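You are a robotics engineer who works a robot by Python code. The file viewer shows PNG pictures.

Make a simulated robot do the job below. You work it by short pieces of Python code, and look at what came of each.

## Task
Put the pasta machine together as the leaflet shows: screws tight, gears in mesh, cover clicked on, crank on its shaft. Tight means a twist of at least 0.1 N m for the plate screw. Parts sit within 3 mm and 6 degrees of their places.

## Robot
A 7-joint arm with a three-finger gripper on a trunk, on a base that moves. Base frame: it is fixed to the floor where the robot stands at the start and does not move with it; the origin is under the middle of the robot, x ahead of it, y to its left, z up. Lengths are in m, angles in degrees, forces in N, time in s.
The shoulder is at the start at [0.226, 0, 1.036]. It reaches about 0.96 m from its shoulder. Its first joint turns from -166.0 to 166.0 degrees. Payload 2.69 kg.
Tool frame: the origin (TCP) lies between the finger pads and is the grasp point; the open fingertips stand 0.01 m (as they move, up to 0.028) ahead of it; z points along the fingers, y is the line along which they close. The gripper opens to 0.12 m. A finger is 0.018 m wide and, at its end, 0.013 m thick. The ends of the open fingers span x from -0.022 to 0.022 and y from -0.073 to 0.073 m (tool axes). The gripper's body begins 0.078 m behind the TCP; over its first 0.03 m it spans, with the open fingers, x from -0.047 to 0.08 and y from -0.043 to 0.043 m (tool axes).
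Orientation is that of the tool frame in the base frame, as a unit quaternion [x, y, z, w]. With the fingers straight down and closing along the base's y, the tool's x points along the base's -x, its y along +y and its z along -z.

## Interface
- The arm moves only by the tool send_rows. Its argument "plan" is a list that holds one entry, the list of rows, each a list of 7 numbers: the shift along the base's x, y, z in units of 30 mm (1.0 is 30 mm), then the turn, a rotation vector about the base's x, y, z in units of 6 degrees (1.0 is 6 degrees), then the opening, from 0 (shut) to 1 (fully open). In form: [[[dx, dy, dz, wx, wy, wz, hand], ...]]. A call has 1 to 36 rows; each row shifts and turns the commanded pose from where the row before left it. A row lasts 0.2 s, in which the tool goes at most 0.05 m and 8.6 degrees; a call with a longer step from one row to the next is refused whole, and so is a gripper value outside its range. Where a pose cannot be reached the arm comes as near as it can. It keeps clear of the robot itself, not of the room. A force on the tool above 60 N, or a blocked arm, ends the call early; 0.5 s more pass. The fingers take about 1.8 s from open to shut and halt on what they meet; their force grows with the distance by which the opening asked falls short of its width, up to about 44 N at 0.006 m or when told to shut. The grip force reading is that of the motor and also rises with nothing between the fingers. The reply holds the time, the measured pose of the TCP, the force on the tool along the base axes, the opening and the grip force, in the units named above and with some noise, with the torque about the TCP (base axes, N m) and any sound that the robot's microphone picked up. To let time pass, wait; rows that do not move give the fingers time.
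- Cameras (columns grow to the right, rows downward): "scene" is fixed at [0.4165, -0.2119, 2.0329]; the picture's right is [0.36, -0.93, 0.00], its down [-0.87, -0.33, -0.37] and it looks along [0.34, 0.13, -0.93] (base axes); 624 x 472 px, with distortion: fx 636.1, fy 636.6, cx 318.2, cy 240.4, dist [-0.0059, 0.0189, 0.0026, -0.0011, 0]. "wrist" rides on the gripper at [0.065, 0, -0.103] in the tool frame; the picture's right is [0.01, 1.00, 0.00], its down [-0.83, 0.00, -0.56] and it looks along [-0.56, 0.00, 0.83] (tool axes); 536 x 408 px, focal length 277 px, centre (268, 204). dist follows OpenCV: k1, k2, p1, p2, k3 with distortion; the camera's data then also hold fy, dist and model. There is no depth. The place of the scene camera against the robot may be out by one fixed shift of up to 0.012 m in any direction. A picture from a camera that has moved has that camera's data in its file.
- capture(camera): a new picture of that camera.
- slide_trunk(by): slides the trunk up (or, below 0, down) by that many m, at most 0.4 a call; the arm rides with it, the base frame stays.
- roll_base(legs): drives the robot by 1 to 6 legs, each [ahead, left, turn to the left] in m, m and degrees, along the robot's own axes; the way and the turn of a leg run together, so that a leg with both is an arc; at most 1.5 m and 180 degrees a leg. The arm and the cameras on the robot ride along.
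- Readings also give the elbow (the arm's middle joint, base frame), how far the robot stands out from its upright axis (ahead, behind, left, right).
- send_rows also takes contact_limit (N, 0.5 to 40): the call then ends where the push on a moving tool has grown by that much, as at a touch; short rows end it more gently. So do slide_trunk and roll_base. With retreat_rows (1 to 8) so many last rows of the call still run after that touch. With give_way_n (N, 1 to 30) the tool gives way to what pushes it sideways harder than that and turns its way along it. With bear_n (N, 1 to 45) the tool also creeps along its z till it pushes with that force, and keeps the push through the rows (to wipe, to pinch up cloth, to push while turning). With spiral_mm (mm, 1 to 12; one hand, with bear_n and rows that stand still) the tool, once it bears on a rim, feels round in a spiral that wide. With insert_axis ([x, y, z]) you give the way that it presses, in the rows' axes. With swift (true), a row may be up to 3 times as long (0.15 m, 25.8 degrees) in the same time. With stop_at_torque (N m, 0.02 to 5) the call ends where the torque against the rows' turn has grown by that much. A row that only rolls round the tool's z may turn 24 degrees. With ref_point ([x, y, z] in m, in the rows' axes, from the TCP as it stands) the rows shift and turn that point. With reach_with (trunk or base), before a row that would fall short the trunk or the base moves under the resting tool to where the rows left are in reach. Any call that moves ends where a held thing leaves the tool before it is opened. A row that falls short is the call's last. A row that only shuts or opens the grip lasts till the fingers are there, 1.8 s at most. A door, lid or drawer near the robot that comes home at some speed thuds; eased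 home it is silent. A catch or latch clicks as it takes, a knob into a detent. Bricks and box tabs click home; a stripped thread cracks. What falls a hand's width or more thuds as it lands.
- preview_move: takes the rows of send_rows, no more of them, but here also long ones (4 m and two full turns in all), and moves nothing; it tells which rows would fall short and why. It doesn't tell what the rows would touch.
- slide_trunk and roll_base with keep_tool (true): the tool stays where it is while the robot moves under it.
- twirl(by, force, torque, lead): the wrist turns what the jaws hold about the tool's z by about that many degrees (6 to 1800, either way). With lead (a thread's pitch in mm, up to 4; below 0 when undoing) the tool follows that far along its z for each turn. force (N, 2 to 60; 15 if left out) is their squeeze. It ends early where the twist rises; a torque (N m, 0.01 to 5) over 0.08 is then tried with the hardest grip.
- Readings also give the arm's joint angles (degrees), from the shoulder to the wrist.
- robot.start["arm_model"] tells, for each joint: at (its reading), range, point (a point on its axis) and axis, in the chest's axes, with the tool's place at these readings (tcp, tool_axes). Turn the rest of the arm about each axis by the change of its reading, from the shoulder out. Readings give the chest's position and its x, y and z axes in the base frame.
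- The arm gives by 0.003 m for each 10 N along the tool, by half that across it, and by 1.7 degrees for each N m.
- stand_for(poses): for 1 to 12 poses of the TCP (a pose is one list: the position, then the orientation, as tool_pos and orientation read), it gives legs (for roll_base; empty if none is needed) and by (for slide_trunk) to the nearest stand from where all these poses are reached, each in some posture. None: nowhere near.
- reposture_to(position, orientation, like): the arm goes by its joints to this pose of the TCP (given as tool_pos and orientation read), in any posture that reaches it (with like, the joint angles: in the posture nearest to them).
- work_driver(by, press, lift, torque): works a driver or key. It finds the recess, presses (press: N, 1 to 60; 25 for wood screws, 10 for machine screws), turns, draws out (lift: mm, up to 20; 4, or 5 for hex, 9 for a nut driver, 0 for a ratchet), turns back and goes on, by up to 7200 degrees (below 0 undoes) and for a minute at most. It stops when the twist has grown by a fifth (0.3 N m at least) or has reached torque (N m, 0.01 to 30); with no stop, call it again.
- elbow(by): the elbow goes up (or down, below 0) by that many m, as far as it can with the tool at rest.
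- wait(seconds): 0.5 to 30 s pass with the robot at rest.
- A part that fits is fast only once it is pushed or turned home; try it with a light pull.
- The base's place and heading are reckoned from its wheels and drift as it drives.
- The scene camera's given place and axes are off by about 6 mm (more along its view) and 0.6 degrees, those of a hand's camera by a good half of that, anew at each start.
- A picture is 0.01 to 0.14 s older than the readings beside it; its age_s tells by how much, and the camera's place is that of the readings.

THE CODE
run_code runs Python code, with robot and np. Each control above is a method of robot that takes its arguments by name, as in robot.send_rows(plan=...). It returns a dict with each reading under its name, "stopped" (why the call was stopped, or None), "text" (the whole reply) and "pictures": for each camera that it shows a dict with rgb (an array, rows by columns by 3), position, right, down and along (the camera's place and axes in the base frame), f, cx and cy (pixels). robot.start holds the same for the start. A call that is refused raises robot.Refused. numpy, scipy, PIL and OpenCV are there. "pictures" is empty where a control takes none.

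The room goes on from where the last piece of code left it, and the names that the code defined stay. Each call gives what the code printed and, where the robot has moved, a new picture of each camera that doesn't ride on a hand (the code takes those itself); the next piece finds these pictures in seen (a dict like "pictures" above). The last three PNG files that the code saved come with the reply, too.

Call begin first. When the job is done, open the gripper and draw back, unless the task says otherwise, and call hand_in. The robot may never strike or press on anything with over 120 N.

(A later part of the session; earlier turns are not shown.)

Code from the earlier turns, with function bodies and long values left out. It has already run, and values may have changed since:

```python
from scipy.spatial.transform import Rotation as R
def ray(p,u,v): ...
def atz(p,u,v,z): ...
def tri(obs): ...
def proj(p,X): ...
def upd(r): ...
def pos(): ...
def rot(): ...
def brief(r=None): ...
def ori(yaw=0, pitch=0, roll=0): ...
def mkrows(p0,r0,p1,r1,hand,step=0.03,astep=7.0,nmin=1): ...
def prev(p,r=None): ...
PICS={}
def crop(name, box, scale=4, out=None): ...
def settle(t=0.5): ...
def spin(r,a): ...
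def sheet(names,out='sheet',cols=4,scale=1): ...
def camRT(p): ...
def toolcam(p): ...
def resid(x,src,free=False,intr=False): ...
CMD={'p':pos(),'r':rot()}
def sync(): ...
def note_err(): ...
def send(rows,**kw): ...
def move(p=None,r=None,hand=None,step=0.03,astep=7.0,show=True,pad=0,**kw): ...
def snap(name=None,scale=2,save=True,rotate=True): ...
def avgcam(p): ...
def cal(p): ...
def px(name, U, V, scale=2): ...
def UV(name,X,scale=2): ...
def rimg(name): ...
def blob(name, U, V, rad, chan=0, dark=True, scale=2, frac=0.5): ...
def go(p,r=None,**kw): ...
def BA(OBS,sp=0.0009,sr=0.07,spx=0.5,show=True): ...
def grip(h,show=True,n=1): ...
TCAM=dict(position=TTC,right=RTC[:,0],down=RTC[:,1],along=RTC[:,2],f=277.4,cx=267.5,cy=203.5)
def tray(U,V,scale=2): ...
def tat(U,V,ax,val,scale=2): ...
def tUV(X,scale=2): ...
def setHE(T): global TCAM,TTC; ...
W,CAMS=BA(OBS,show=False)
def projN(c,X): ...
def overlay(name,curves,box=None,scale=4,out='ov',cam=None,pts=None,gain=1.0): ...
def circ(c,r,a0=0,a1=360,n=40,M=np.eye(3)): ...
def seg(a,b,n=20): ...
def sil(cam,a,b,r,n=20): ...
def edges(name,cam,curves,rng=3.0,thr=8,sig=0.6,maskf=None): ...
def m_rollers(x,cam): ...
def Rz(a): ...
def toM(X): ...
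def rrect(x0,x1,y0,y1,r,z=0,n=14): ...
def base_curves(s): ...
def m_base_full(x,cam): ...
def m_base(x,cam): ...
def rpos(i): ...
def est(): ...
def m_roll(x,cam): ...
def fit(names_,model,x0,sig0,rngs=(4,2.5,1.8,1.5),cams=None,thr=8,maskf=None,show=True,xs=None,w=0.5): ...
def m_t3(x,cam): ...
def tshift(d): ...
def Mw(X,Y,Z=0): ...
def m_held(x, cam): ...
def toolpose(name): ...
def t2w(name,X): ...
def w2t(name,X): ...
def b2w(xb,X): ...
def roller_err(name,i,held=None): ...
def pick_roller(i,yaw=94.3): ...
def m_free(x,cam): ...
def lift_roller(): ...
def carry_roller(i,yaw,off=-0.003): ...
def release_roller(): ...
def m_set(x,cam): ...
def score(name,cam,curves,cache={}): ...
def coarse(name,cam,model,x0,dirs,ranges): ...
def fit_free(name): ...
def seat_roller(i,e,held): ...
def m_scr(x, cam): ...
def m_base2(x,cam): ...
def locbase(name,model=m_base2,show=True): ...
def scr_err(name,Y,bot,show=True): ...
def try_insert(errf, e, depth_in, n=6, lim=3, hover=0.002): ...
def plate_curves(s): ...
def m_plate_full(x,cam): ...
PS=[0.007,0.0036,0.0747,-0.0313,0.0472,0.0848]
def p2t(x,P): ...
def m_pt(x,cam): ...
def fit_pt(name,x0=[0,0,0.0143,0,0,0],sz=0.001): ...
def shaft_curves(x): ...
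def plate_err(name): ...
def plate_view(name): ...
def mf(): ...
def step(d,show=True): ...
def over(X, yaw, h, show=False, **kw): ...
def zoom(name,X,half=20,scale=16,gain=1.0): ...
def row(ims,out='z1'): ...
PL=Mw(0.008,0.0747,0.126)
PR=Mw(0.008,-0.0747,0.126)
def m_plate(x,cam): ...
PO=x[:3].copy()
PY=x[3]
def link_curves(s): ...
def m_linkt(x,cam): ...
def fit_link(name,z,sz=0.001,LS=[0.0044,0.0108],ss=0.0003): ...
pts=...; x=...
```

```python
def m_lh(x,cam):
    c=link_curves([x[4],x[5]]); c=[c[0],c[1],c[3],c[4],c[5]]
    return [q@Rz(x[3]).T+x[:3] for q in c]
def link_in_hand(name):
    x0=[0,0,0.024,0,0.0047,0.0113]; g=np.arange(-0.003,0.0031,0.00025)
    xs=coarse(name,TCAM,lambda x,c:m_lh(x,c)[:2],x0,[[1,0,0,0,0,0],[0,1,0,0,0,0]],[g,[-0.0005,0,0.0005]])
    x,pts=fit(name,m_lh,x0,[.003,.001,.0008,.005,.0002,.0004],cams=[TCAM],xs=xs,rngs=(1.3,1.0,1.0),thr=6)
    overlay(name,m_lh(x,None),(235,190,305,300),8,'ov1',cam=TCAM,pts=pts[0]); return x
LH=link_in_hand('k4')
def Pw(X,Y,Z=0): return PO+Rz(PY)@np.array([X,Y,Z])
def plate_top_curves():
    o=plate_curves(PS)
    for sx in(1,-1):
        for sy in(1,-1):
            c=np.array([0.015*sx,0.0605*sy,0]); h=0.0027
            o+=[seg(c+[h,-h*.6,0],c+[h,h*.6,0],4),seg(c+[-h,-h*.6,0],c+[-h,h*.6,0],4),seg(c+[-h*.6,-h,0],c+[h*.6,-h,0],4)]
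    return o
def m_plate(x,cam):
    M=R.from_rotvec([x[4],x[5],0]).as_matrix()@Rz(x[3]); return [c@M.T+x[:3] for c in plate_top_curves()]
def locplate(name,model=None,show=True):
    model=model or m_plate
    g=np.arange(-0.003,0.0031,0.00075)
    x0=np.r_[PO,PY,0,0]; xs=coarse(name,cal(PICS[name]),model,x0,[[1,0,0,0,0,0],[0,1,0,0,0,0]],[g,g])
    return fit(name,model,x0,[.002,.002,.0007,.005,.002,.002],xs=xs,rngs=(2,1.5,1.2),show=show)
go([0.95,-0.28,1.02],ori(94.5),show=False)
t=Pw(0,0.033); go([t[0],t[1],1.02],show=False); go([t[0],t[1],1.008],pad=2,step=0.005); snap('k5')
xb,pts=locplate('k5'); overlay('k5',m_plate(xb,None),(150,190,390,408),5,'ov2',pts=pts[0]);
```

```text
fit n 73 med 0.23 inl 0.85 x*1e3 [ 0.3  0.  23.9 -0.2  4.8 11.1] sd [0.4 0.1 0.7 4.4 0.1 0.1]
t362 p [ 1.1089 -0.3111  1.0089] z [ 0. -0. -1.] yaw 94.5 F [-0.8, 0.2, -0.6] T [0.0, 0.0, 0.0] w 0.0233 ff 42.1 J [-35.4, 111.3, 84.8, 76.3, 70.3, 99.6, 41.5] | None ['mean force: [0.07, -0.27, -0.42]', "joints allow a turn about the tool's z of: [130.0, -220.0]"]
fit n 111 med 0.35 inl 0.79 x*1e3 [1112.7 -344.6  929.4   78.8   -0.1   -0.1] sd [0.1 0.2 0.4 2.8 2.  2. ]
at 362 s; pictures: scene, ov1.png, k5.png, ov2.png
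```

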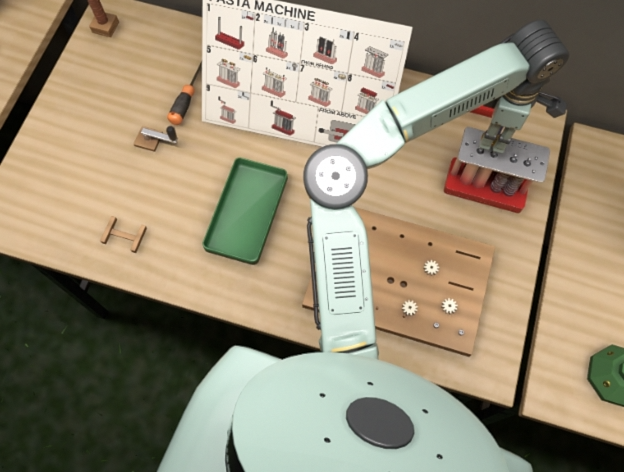

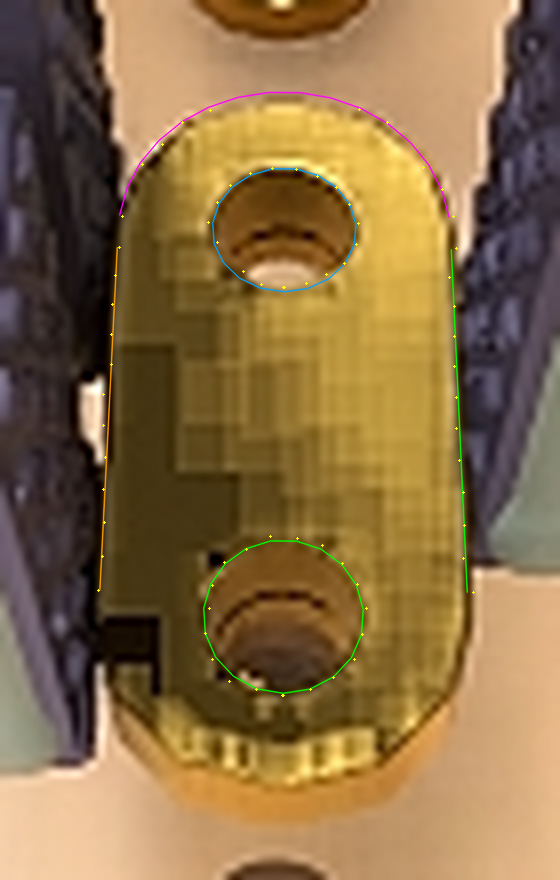

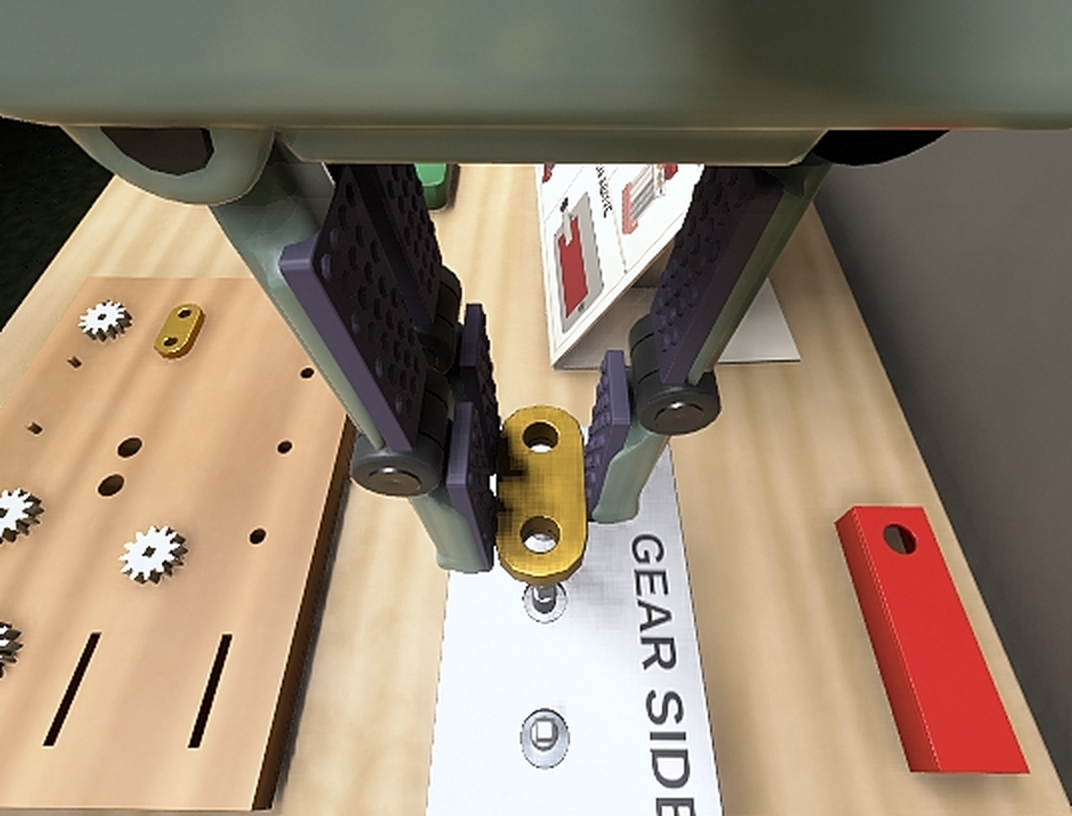

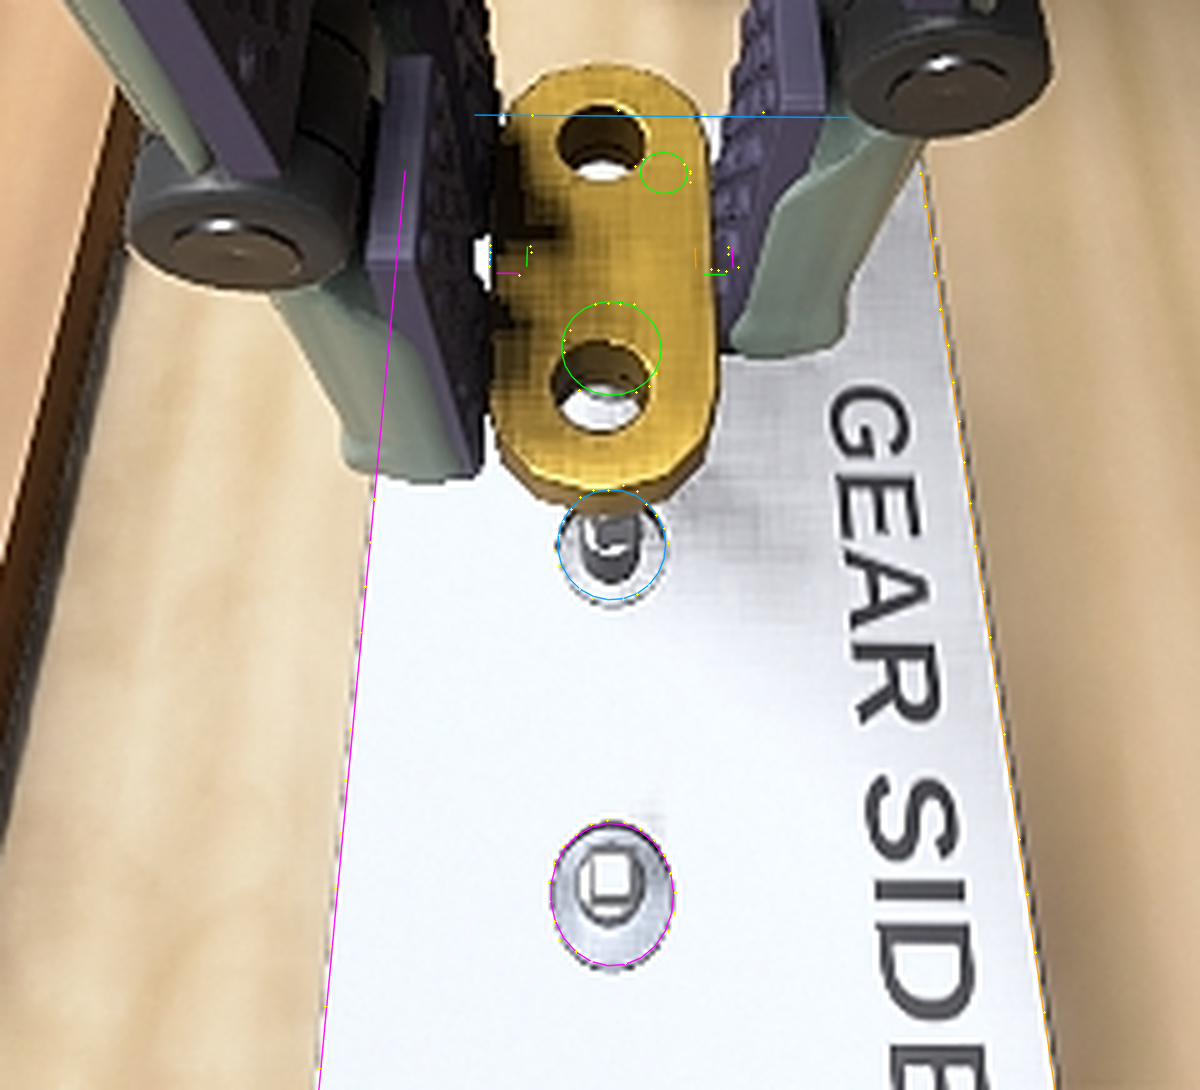

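```python
def handmask(q): return not(q[1]<296 and 150<q[0]<385)
def locplate(name,model=None,show=True,maskf=handmask):
    model=model or m_plate
    c=cal(PICS[name]); x0=np.r_[PO,PY,0,0]
    def vis(x,cam):
        return [cv_ for cv_,k in zip(model(x,cam),keep) if k]
    keep=[np.mean([maskf(q) and 0<q[1]<408 for q in projN(c,cv_)])>0.15 for cv_ in model(x0,c)]
    g=np.arange(-0.003,0.0031,0.00075)
    xs=coarse(name,c,vis,x0,[[1,0,0,0,0,0],[0,1,0,0,0,0]],[g,g])
    return fit(name,vis,x0,[.002,.002,.0007,.005,.002,.002],xs=xs,rngs=(2,1.5,1.2),show=show,maskf=maskf)
def part_err(name,tgt,part,show=False,ang=0.0):
    xb,_=locplate(name,show=show); e=b2w(xb,tgt)-t2w(name,part)
    Rt,_=toolpose(name); ya=np.degrees(np.arctan2(-Rt[0,1],Rt[1,1]))-90-np.degrees(xb[3])-np.degrees(ang)
    print('target-part mm',(e*1000).round(1),'yaw %.2f'%ya,'plate',(xb[:3]*1000).round(1)); return e
def stage(errf,e,zs,lim=3,gain=0.75,tol=0.0008):
    for z in zs:
        for k in range(3):
            if np.hypot(e[0],e[1])<tol: break
            move(CMD['p']+[gain*e[0],gain*e[1],0],pad=2,show=False); snap('t',save=False); e=errf('t')
        r=move(CMD['p']+[gain*e[0],gain*e[1],e[2]-z],step=0.002,contact_limit=lim,pad=2,show=False); snap('t',save=False); e=errf('t')
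        print('   F',r.get('mean force',r['force']),r['torque'],'STOPPED' if r['stopped'] else '')
        if r['stopped']: return False,e
    return True,e
ef=lambda n:part_err(n,[0,0.033,0.007],LH[:3],ang=LH[3])
e=ef('k5')
ok,e=stage(ef,e,[-0.038,-0.025,-0.016,-0.007])
crop('t',(190,180,350,408),5,'z1')
```

```text
target-part mm [  1.6   0.3 -48.9] yaw -0.01 plate [1112.6 -344.5  929.5]
target-part mm [  1.2   0.3 -48.6] yaw 0.05 plate [1113.1 -344.6  929.4]
target-part mm [ -0.7   0.2 -48.2] yaw 0.05 plate [1113.  -343.5  929.5]
target-part mm [ -0.2  -0.6 -38.6] yaw -0.06 plate [1112.7 -345.   929.4]
   F [-0.09, -0.39, -0.89] [0.01, 0.02, -0.01] 
target-part mm [  0.8   0.1 -25.3] yaw 0.07 plate [1113.6 -344.4  929.2]
   F [-0.14, 0.0, -1.06] [0.03, -0.01, 0.0] 
target-part mm [  0.2   0.7 -15.5] yaw 0.06 plate [1112.7 -343.7  929. ]
   F [-0.04, 0.34, -0.4] [0.02, -0.03, -0.02] 
target-part mm [-0.1 -0.5 -6.8] yaw 0.05 plate [1112.4 -343.8  928.9]
   F [0.1, 0.45, -0.61] [0.0, -0.01, -0.02]
at 370 s; pictures: scene, z1.png
```

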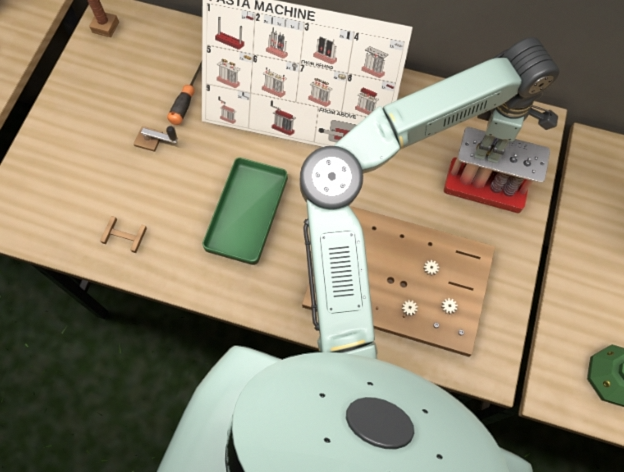

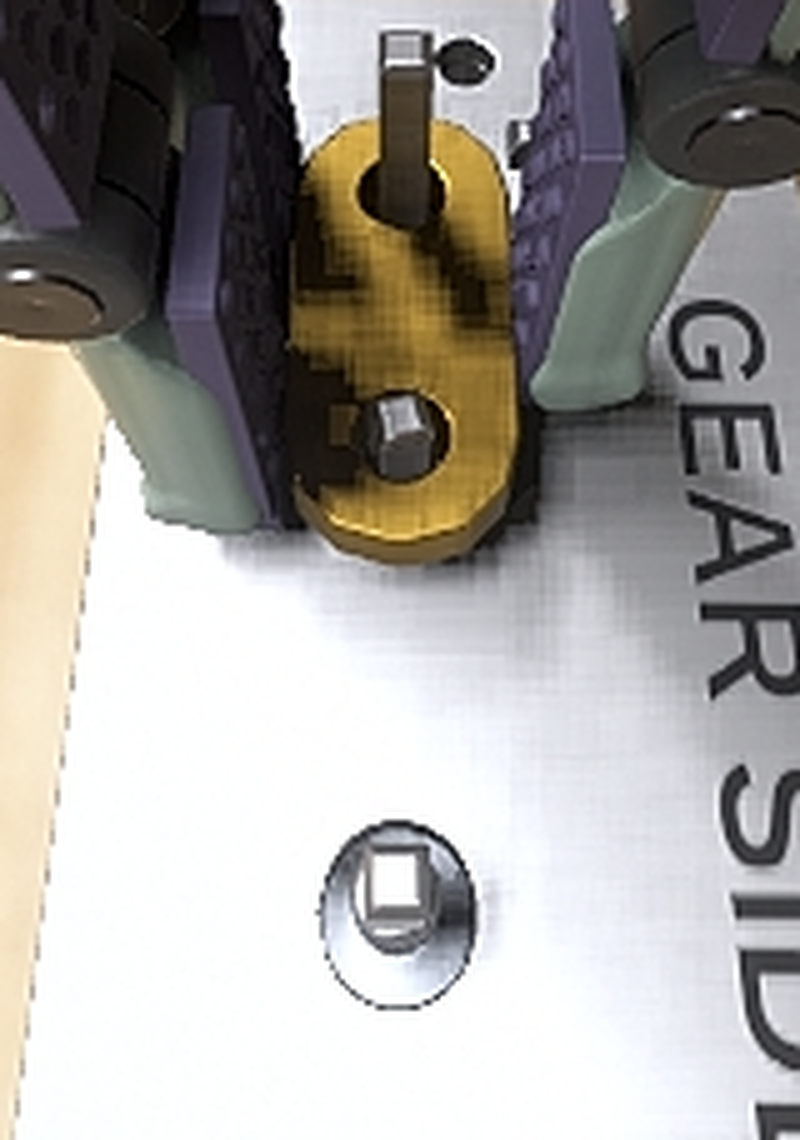

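```python
ok,e=stage(ef,e,[-0.002],lim=2.5,tol=0.0006)
if ok:
    for k in range(6):
        f=step([0,0,-0.0008])
        if f[2]>1.0: break
    snap('t',save=False); e=ef('t')
crop('t',(190,180,350,408),5,'z1')
```

```text
target-part mm [-0.4  0.6 -3.9] yaw 0.08 plate [1113.4 -344.7  929.2]
   F [-0.1, 0.52, -0.76] [0.02, -0.03, 0.02] 
p [ 1.1112 -0.3112  0.9632] F [-0.83  0.69 -0.37] T [0.04, 0.01, -0.03] 
p [ 1.1109 -0.3123  0.962 ] F [-0.12  0.46 -0.64] T [0.0, 0.02, 0.02] 
p [ 1.1114 -0.3113  0.9616] F [ 0.3   0.29 -0.66] T [0.03, -0.01, 0.02] 
p [ 1.1102 -0.3119  0.9603] F [ 0.03  0.04 -0.94] T [0.0, -0.01, 0.0] 
p [ 1.1107 -0.3117  0.9593] F [-0.37  0.63 -0.1 ] T [0.07, 0.02, 0.04] 
p [ 1.1106 -0.3117  0.9592] F [ 0.36 -0.08  2.58] T [0.07, 0.02, -0.03] 
target-part mm [-0.3 -0.1  0.5] yaw -0.08 plate [1113.  -345.3  929.1]
at 377 s; pictures: scene, z1.png
```

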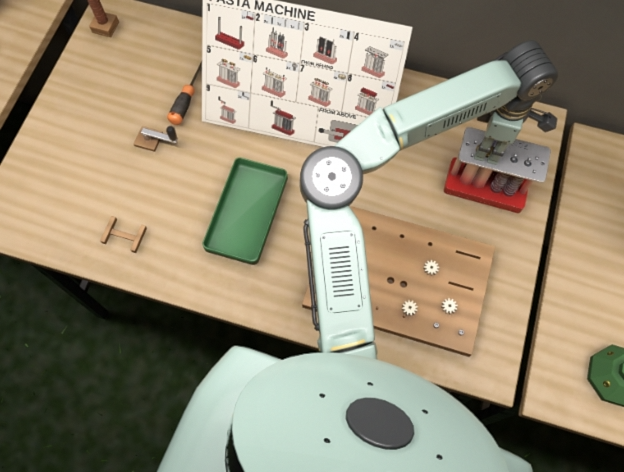

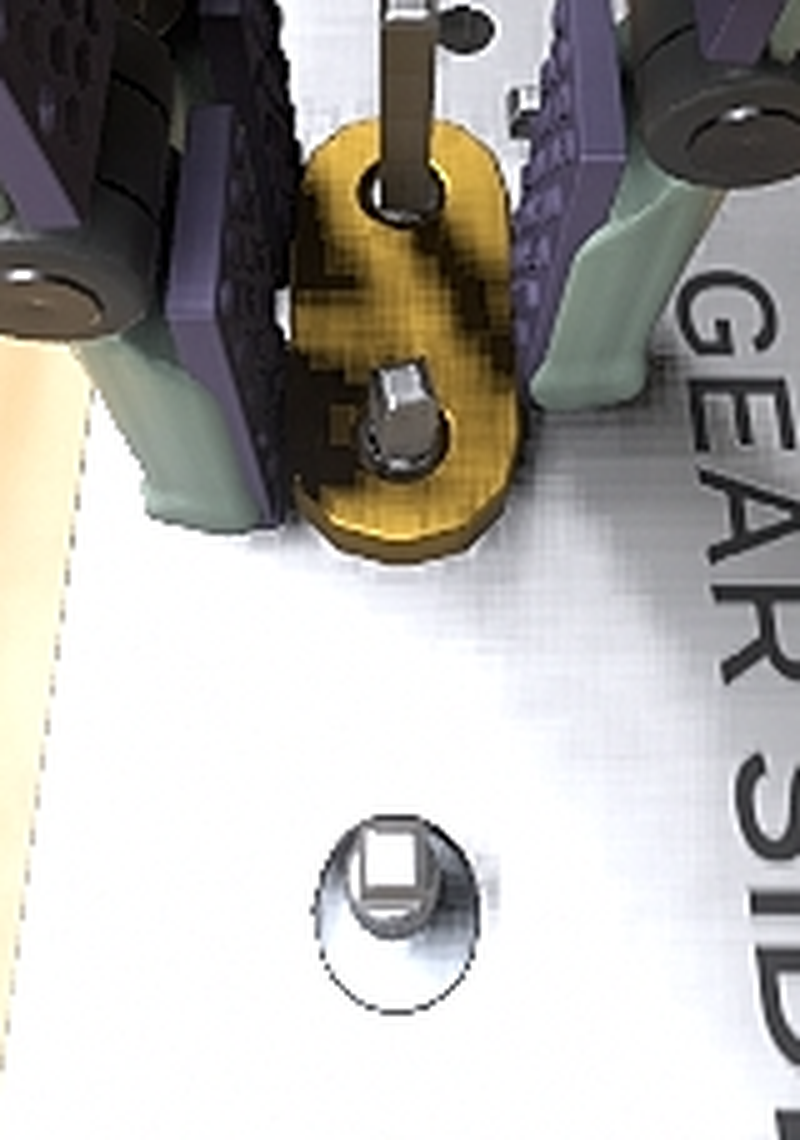

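```python
def release(h1,h2,up=0.05):
    grip(h1,n=2,show=False); grip(h2,n=3)
    move(CMD['p']+[0,0,0.012],step=0.004,show=False); move(CMD['p']+[0,0,up-0.012],step=0.012,pad=1,show=False)
release(0.18,0.28,0.055)
def look_holes():
    over(PL,94.4,1.015,hand=1.0); over(PL,94.4,0.955); snap('u3',save=False)
    over(PL,94.4,1.015); over(PR,94.4,1.015); over(PR,94.4,0.955); snap('u2')
    row([zoom('u3',PL,22,16),zoom('u2',PR,22,16)])
look_holes()
```

```text
t378 p [ 1.1104 -0.3117  0.959 ] z [ 0.001  0.001 -1.   ] yaw 94.5 F [0.3, -1.0, 2.0] T [-0.01, -0.03, -0.01] w 0.0334 ff 0.0 J [-36.2, 107.8, 87.4, 79.9, 73.0, 95.5, 40.1] | None ['mean force: [0.01, 0.03, 2.41]', "joints allow a turn about the tool's z of: [130.0, -220.0]"]
at 387 s; pictures: scene, u2.png, z1.png
```

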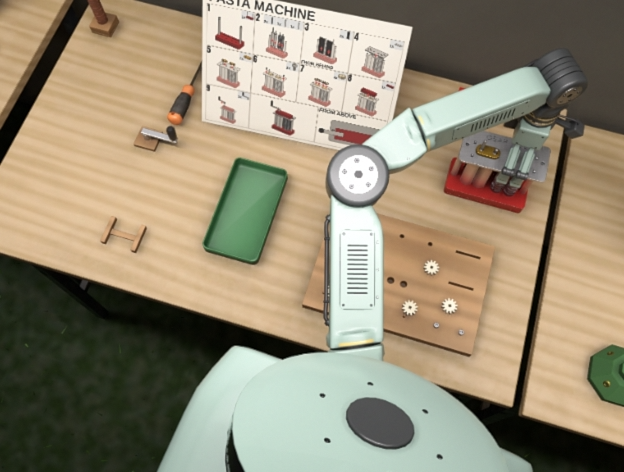

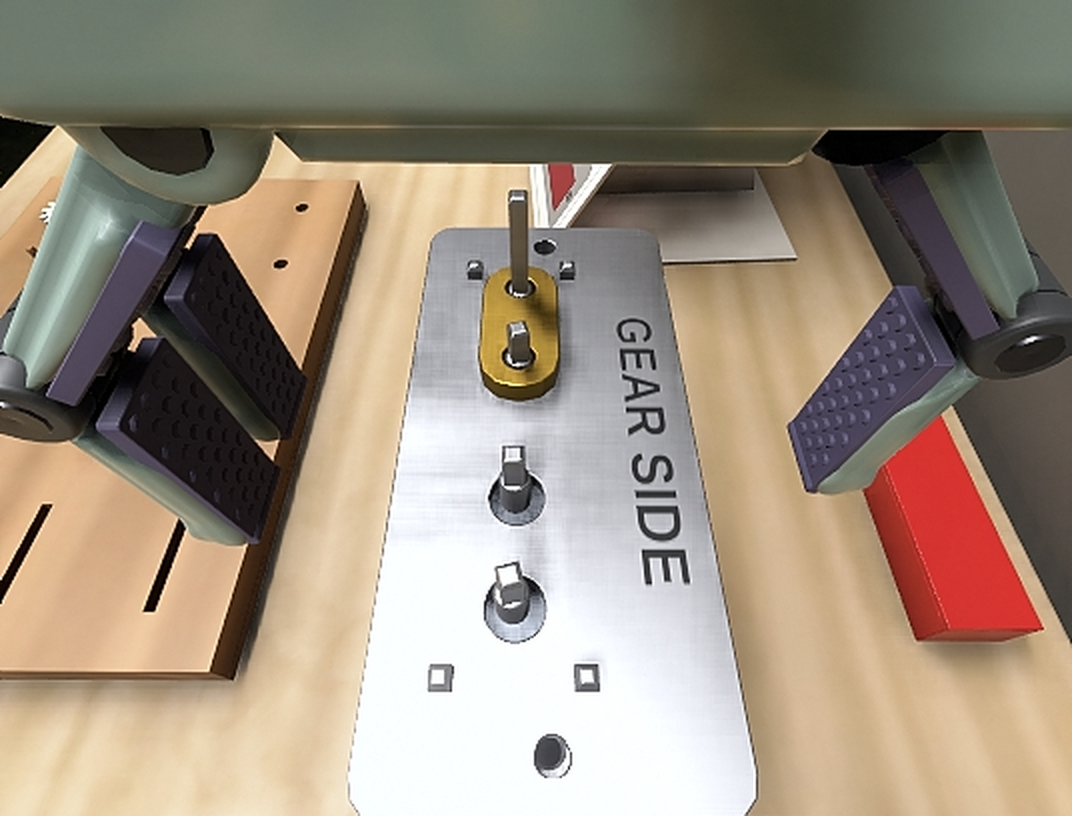

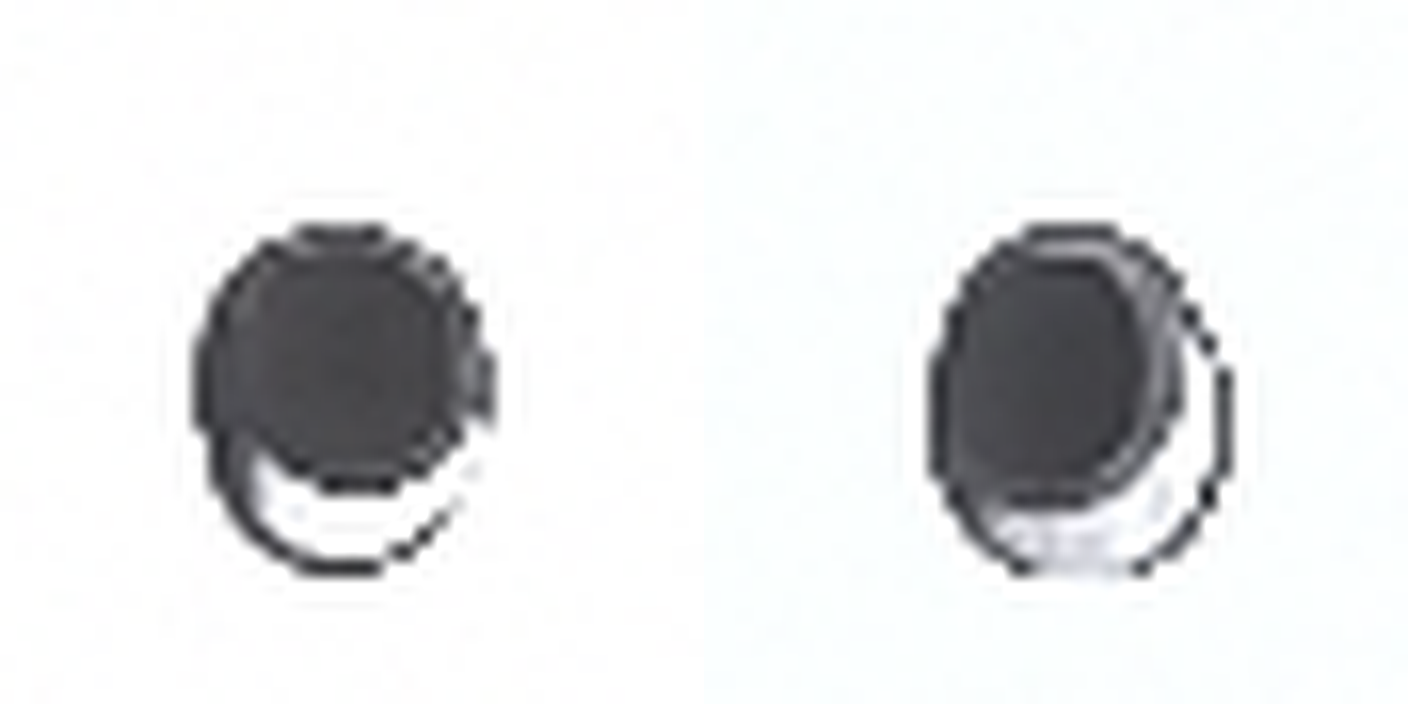

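```python
x,pts=fit('u2',m_plate,np.r_[PO+[0.0005,-0.0013,0],PY,0,0],[.002,.002,.0005,.01,.002,.002]); 
over(PR,94.4,1.02)
lk=(W['l1a']+W['l1b'])/2
go([0.95,-0.2,1.0],ori(94.3),show=False,hand=0.28)
go([lk[0],lk[1],0.92],show=False)
go([lk[0],lk[1],0.845],pad=2,step=0.015); snap('k1',save=False)
def link_free(name,z):
    x0=[0,0,z,0,0.0047,0.0113]; g=np.arange(-0.005,0.0051,0.0005)
    xs=coarse(name,TCAM,m_lh,x0,[[1,0,0,0,0,0],[0,1,0,0,0,0]],[g,g])
    x,pts=fit(name,m_lh,x0,[.005,.005,.0008,.02,.0002,.0004],cams=[TCAM],xs=xs,rngs=(1.5,1.0,1.0),thr=6)
    overlay(name,m_lh(x,None),(225,190,315,320),7,'ov1',cam=TCAM,pts=pts[0]); return x
x=link_free('k1',pos()[2]-0.809)
```

```text
fit n 216 med 0.47 inl 0.62 x*1e3 [1113.2 -345.1  929.2   80.7   -0.4    0. ] sd [0.1 0.1 0.2 1.5 1.6 1.9]
t393 p [ 0.8311 -0.1238  0.8479] z [ 0.003  0.    -1.   ] yaw 93.9 F [0.0, 0.0, -1.3] T [0.03, 0.0, -0.01] w 0.0336 ff 0.1 J [-93.9, 94.9, 83.5, 138.1, 81.9, 90.4, 41.1] | None ['mean force: [0.26, 0.33, -0.43]', "joints allow a turn about the tool's z of: [130.0, -200.0]"]
fit n 75 med 0.22 inl 0.88 x*1e3 [ 0.3  1.6 39.  -4.2  4.7 11.1] sd [0.3 0.1 0.7 8.1 0.1 0.1]
at 393 s; pictures: scene, ov1.png
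```

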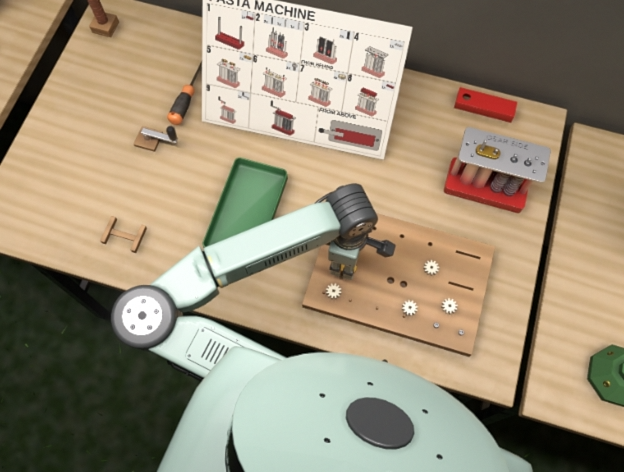

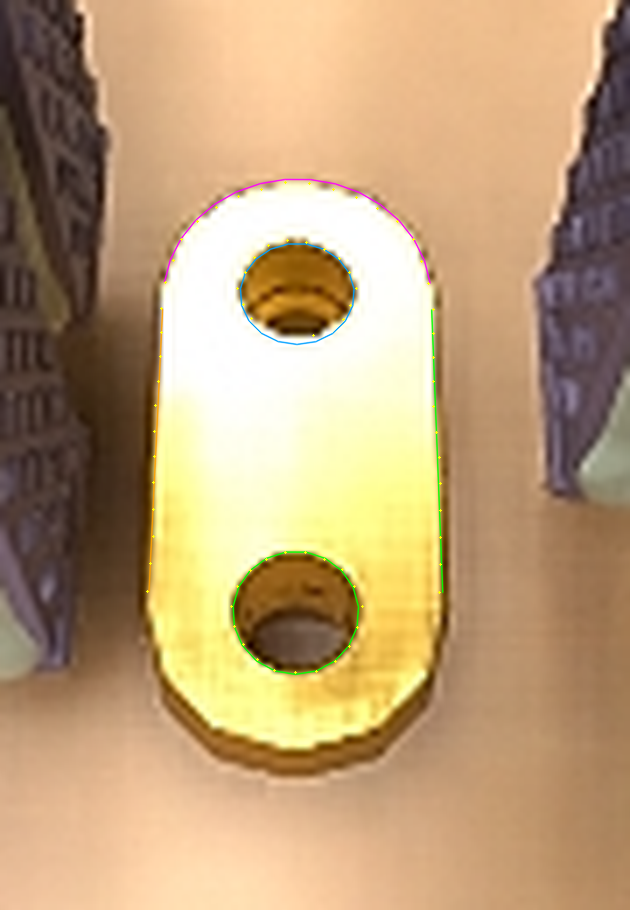

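```python
move(tshift([x[0],x[1],x[2]-0.0255]),step=0.003,pad=2,contact_limit=4); snap('k1',save=False)
x=link_free('k1',pos()[2]-0.809)
step(CMD['r'].apply([0.5*x[0],0.8*x[1],x[2]-0.0247]))
grip(0.21,n=2,show=False); grip(0.17,n=2); grip(0.10,n=4)
move(CMD['p']+[0,0,0.012],step=0.003,pad=2)
move(CMD['p']+[0,0,0.06],step=0.012,pad=2); snap('k4',save=False); LH=link_in_hand('k4')
PO=np.array([1.1130,-0.3452,0.9292]); PY=0.081
go([0.95,-0.28,1.02],ori(94.6),show=False)
t=Pw(0,-0.033); go([t[0],t[1],1.02],show=False); go([t[0],t[1],0.988],pad=2,step=0.005); snap('k5')
ef=lambda n:part_err(n,[0,-0.033,0.0065],LH[:3],ang=LH[3]); e=ef('k5')
xb,pts=locplate('k5'); overlay('k5',m_plate(xb,None),(150,190,390,408),5,'ov2',pts=pts[0]);
```

```text
t394 p [ 0.8276 -0.1237  0.8338] z [ 0.003 -0.003 -1.   ] yaw 93.9 F [-0.4, 0.1, -0.1] T [-0.01, 0.01, -0.03] w 0.0336 ff 0.0 J [-94.0, 94.1, 85.7, 138.8, 84.2, 89.4, 40.7] | None ['mean force: [0.55, -0.08, -0.35]', "joints allow a turn about the tool's z of: [130.0, -210.0]"]
fit n 75 med 0.22 inl 0.85 x*1e3 [-0.6 -0.4 24.8 -6.1  4.7 11. ] sd [0.3 0.1 0.7 7.7 0.1 0.1]
p [ 0.8276 -0.1237  0.8339] F [-0.39  0.24 -0.03] T [0.0, 0.0, 0.03] 
t397 p [ 0.8277 -0.1236  0.8334] z [ 0.006 -0.003 -1.   ] yaw 94.0 F [-0.1, 0.4, 0.0] T [0.0, 0.0, -0.01] w 0.0234 ff 15.7 J [-94.0, 94.1, 85.8, 138.8, 84.2, 89.4, 40.7] | None ['mean force: [0.34, -0.1, -0.03]', "joints allow a turn about the tool's z of: [130.0, -210.0]"]
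t398 p [ 0.8277 -0.1236  0.8334] z [ 0.003 -0.003 -1.   ] yaw 94.0 F [-0.1, 0.7, 1.0] T [0.0, 0.02, 0.0] w 0.0234 ff 42.3 J [-94.0, 94.1, 85.8, 138.7, 84.2, 89.4, 40.7] | None ['mean force: [-0.06, 0.27, -0.05]', "joints allow a turn about the tool's z of: [130.0, -210.0]"]
t400 p [ 0.8278 -0.1223  0.8464] z [ 0.004 -0.001 -1.   ] yaw 93.9 F [0.4, -0.1, -0.1] T [0.0, 0.02, 0.06] w 0.0234 ff 42.1 J [-94.5, 94.9, 83.7, 138.8, 82.1, 90.2, 41.0] | None ['mean force: [0.21, -0.32, -0.47]', "joints allow a turn about the tool's z of: [130.0, -210.0]"]
t402 p [ 0.828  -0.1242  0.905 ] z [ 0.003  0.    -1.   ] yaw 93.9 F [0.3, 0.0, -0.2] T [-0.01, 0.0, 0.0] w 0.0234 ff 42.4 J [-94.2, 98.8, 74.1, 136.4, 72.5, 94.1, 41.5] | None ['mean force: [-0.05, 0.15, -0.07]', "joints allow a turn about the tool's z of: [130.0, -90.0]"]
fit n 70 med 0.15 inl 0.87 x*1e3 [-0.6  0.1 23.9 -0.2  4.7 11.1] sd [0.3 0.1 0.7 4.3 0.1 0.1]
t407 p [ 1.1162 -0.3776  0.9896] z [ 0.003  0.    -1.   ] yaw 94.5 F [0.5, 0.1, -0.9] T [0.0, 0.0, -0.01] w 0.0234 ff 42.4 J [-26.8, 110.6, 88.2, 73.2, 70.7, 97.4, 37.2] | None ['mean force: [-0.35, 0.07, -0.62]', "joints allow a turn about the tool's z of: [130.0, -210.0]"]
target-part mm [  0.2  -1.4 -30.1] yaw -0.11 plate [1113.4 -345.9  929.5]
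fit n 63 med 0.42 inl 0.71 x*1e3 [1113.4 -345.9  929.5   80.8   -0.2    0. ] sd [0.3 0.2 0.5 4.2 2.  2. ]
at 407 s; pictures: scene, ov1.png, k5.png, ov2.png
```

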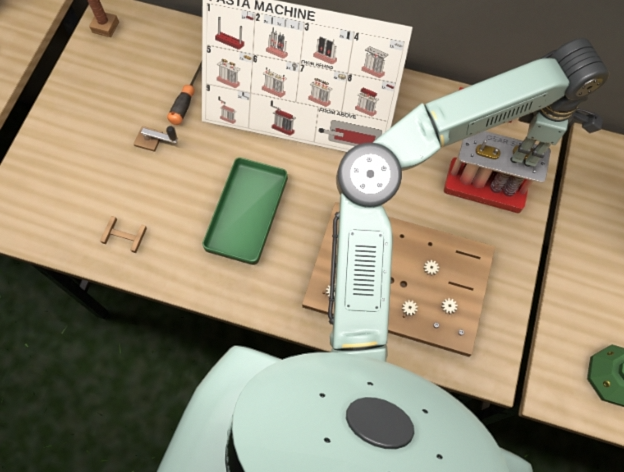

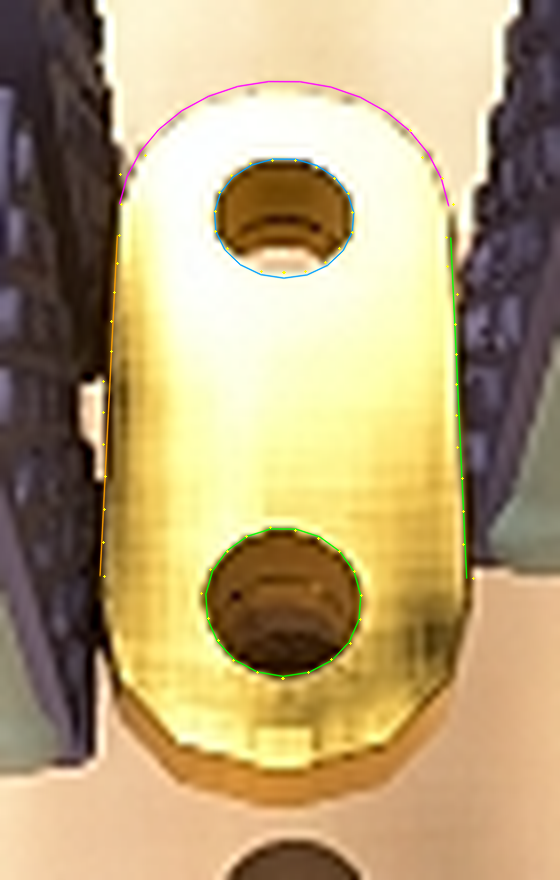

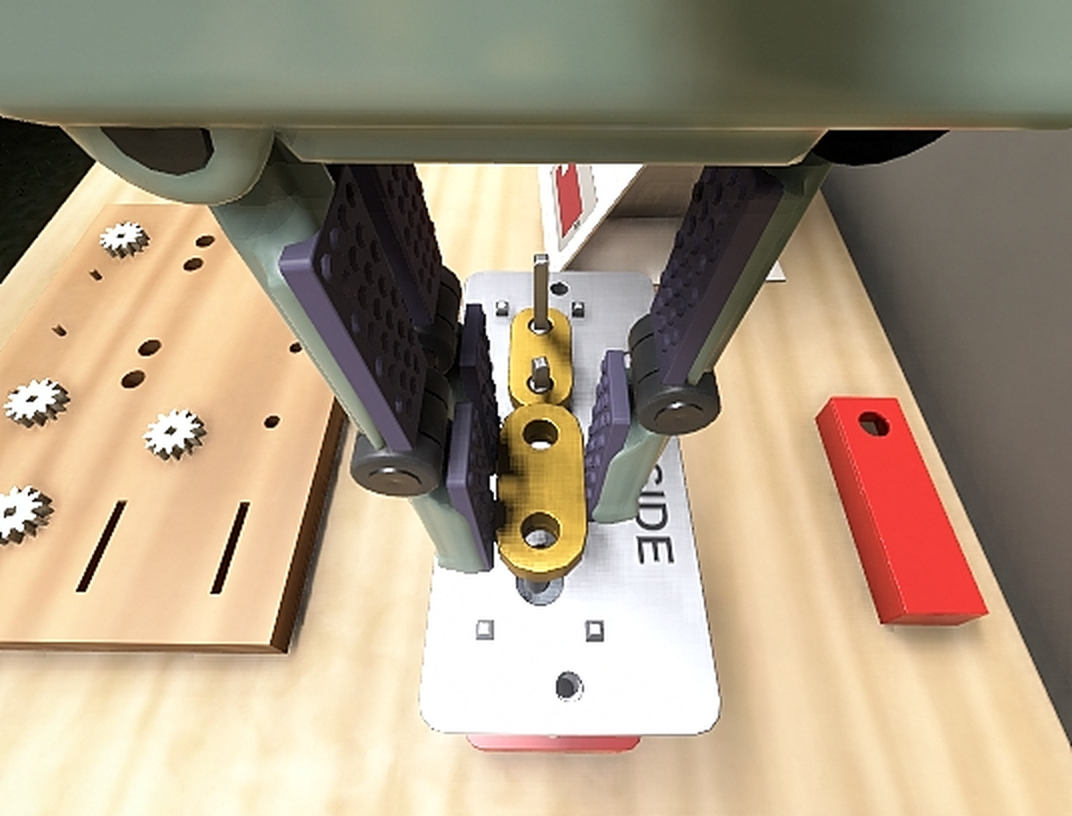

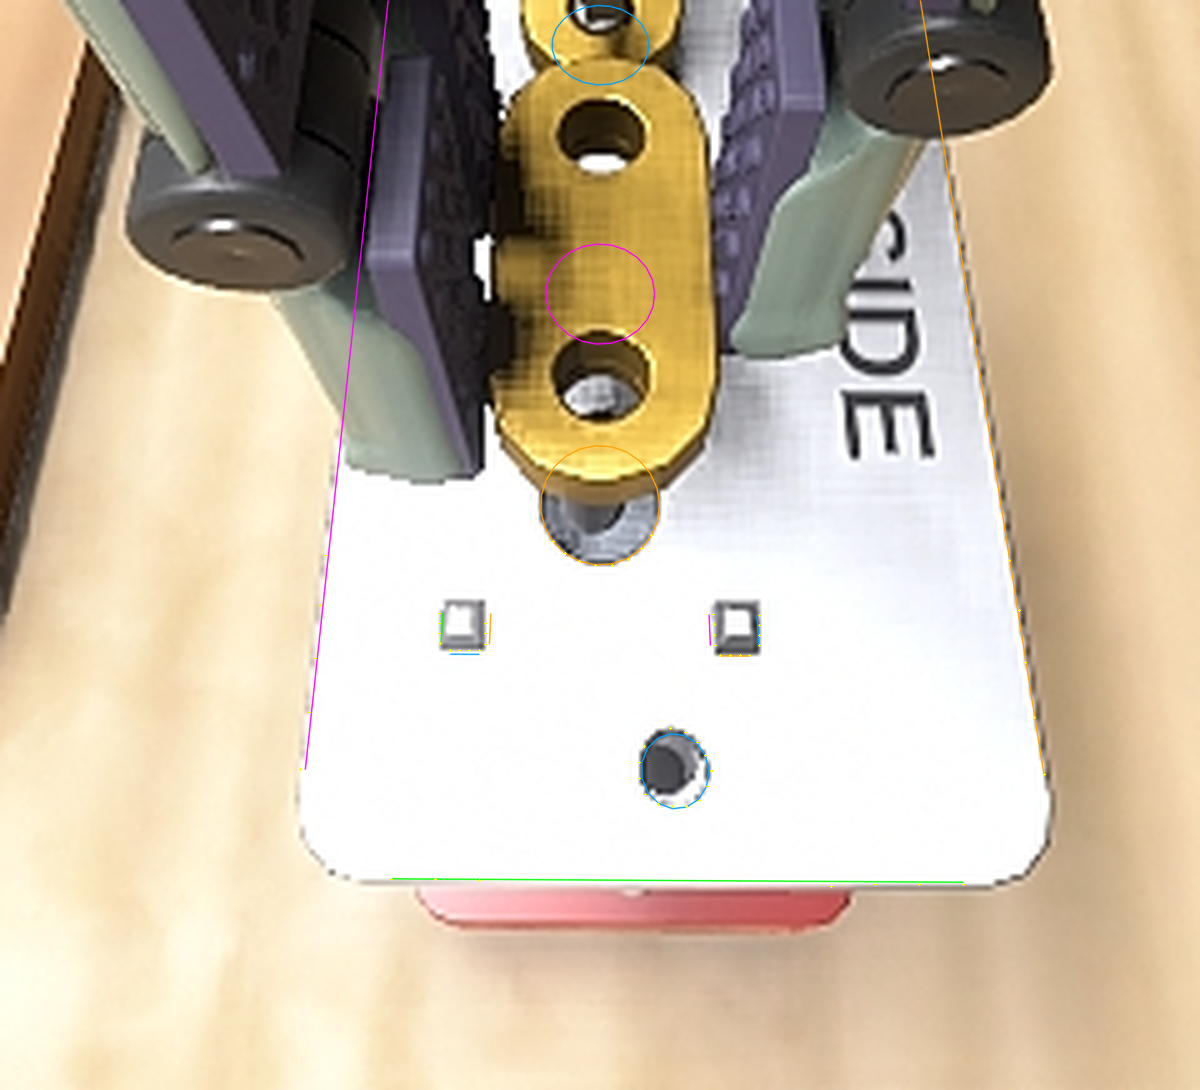

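```python
ef=lambda n:part_err(n,[-0.0005,-0.033+0.0014,0.0065],LH[:3],ang=LH[3]); e=ef('k5')
ok,e=stage(ef,e,[-0.024,-0.016,-0.008])
if ok:
    ef=lambda n:part_err(n,[-0.0002,-0.033+0.0003,0.0065],LH[:3],ang=LH[3]); e=ef('t')
    ok,e=stage(ef,e,[-0.0055,-0.002],lim=2.5,tol=0.0006)
crop('t',(190,180,350,408),5,'z1')
```

```text
target-part mm [ -0.4  -0.1 -30.1] yaw -0.11 plate [1113.4 -345.9  929.5]
target-part mm [ -0.    0.3 -22.8] yaw -0.08 plate [1113.1 -345.6  929.4]
   F [-0.21, 0.41, -0.67] [0.02, -0.02, -0.01] 
target-part mm [  1.   -0.7 -17.8] yaw -0.24 plate [1113.2 -346.   929.3]
   F [0.24, -0.06, -0.58] [0.0, 0.0, -0.02] 
target-part mm [  0.6   0.5 -17.7] yaw -0.19 plate [1113.8 -347.   929.5]
target-part mm [ -0.4   0.1 -16.9] yaw -0.13 plate [1112.8 -346.4  929.5]
target-part mm [-0.4  0.9 -7. ] yaw -0.16 plate [1114.1 -345.9  929.5]
   F [-0.33, 0.72, -0.25] [-0.01, 0.05, 0.03] 
target-part mm [ 0.  -0.2 -7. ] yaw -0.16 plate [1114.1 -345.9  929.5]
target-part mm [ 0.1 -0.3 -6.3] yaw -0.19 plate [1113.6 -346.4  929.4]
   F [-0.07, 0.87, -0.72] [0.03, 0.01, 0.0] 
target-part mm [-0.1 -0.5 -1.9] yaw -0.11 plate [1113.2 -346.3  929.5]
   F [0.01, 0.02, -1.05] [0.0, 0.02, -0.02]
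at 415 s; pictures: scene, z1.png
```

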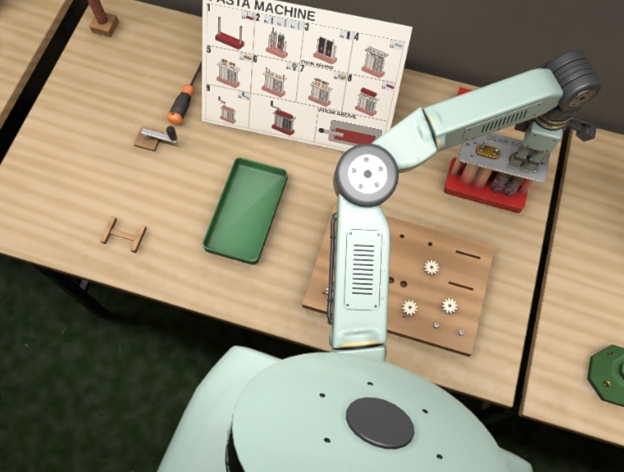

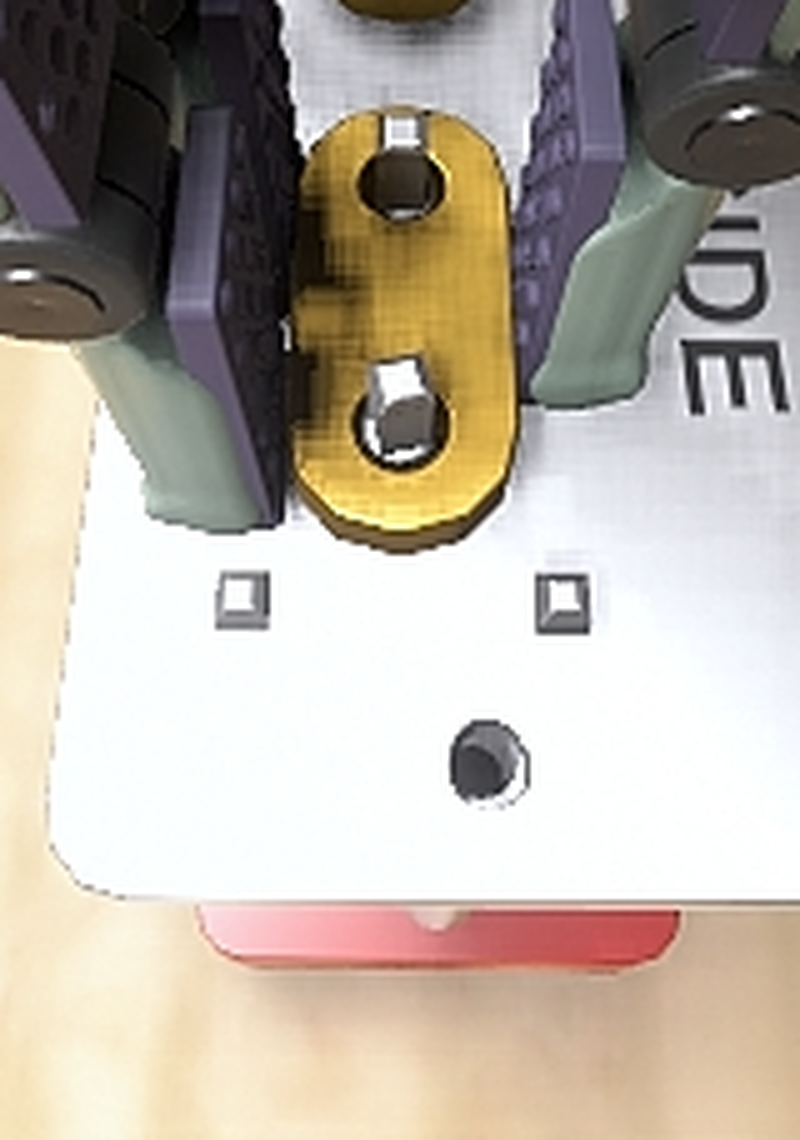

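```python
ims=[zoom('t',PR,22,10)]
step([-0.0008,0.0012,0]); snap('t',save=False); ims.append(zoom('t',PR,22,10)); e=ef('t')
for k in range(5):
    f=step([0,0,-0.0007])
    if f[2]>0.3: break
snap('t',save=False); ims.append(zoom('t',PR,22,10)); e=ef('t')
row(ims,'z2')
```

```text
p [ 1.1161 -0.3778  0.9609] F [ 0.63 -0.56 -0.72] T [-0.04, -0.03, -0.02] 
target-part mm [-0.6 -0.8 -1.5] yaw -0.04 plate [1111.6 -345.3  929.3]
p [ 1.1151 -0.3771  0.9604] F [ 0.42 -0.04 -0.15] T [-0.01, 0.0, 0.04] 
p [ 1.1153 -0.3782  0.9603] F [-0.26  0.37  0.38] T [0.01, -0.03, 0.0] 
target-part mm [-0.5 -0.2 -0.5] yaw 0.01 plate [1111.3 -345.5  929.4]
at 418 s; pictures: scene, z2.png
```

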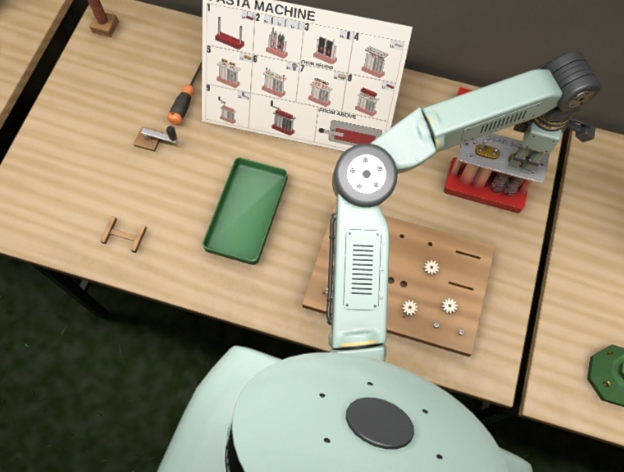

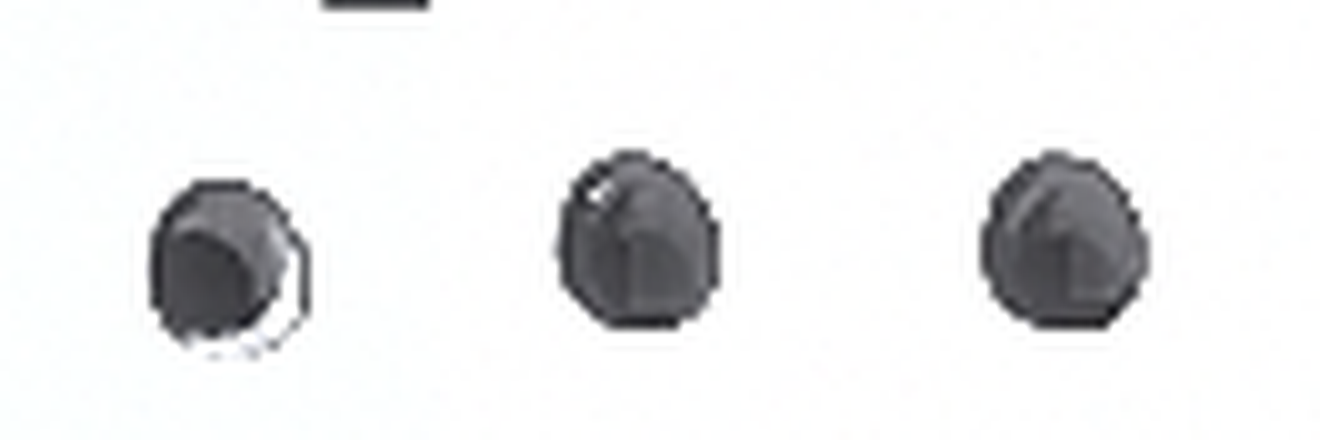

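```python
release(0.18,0.24,0.055)
look_holes()
```

```text
t420 p [ 1.1153 -0.3783  0.9603] z [ 0.003  0.    -1.   ] yaw 94.5 F [0.4, -0.5, 0.4] T [-0.01, 0.0, -0.02] w 0.0289 ff 0.1 J [-27.6, 108.6, 89.5, 75.9, 72.1, 94.9, 36.0] | None ['mean force: [0.0, -0.22, -0.26]', "joints allow a turn about the tool's z of: [130.0, -210.0]"]
at 428 s; pictures: scene, u2.png, z1.png
```

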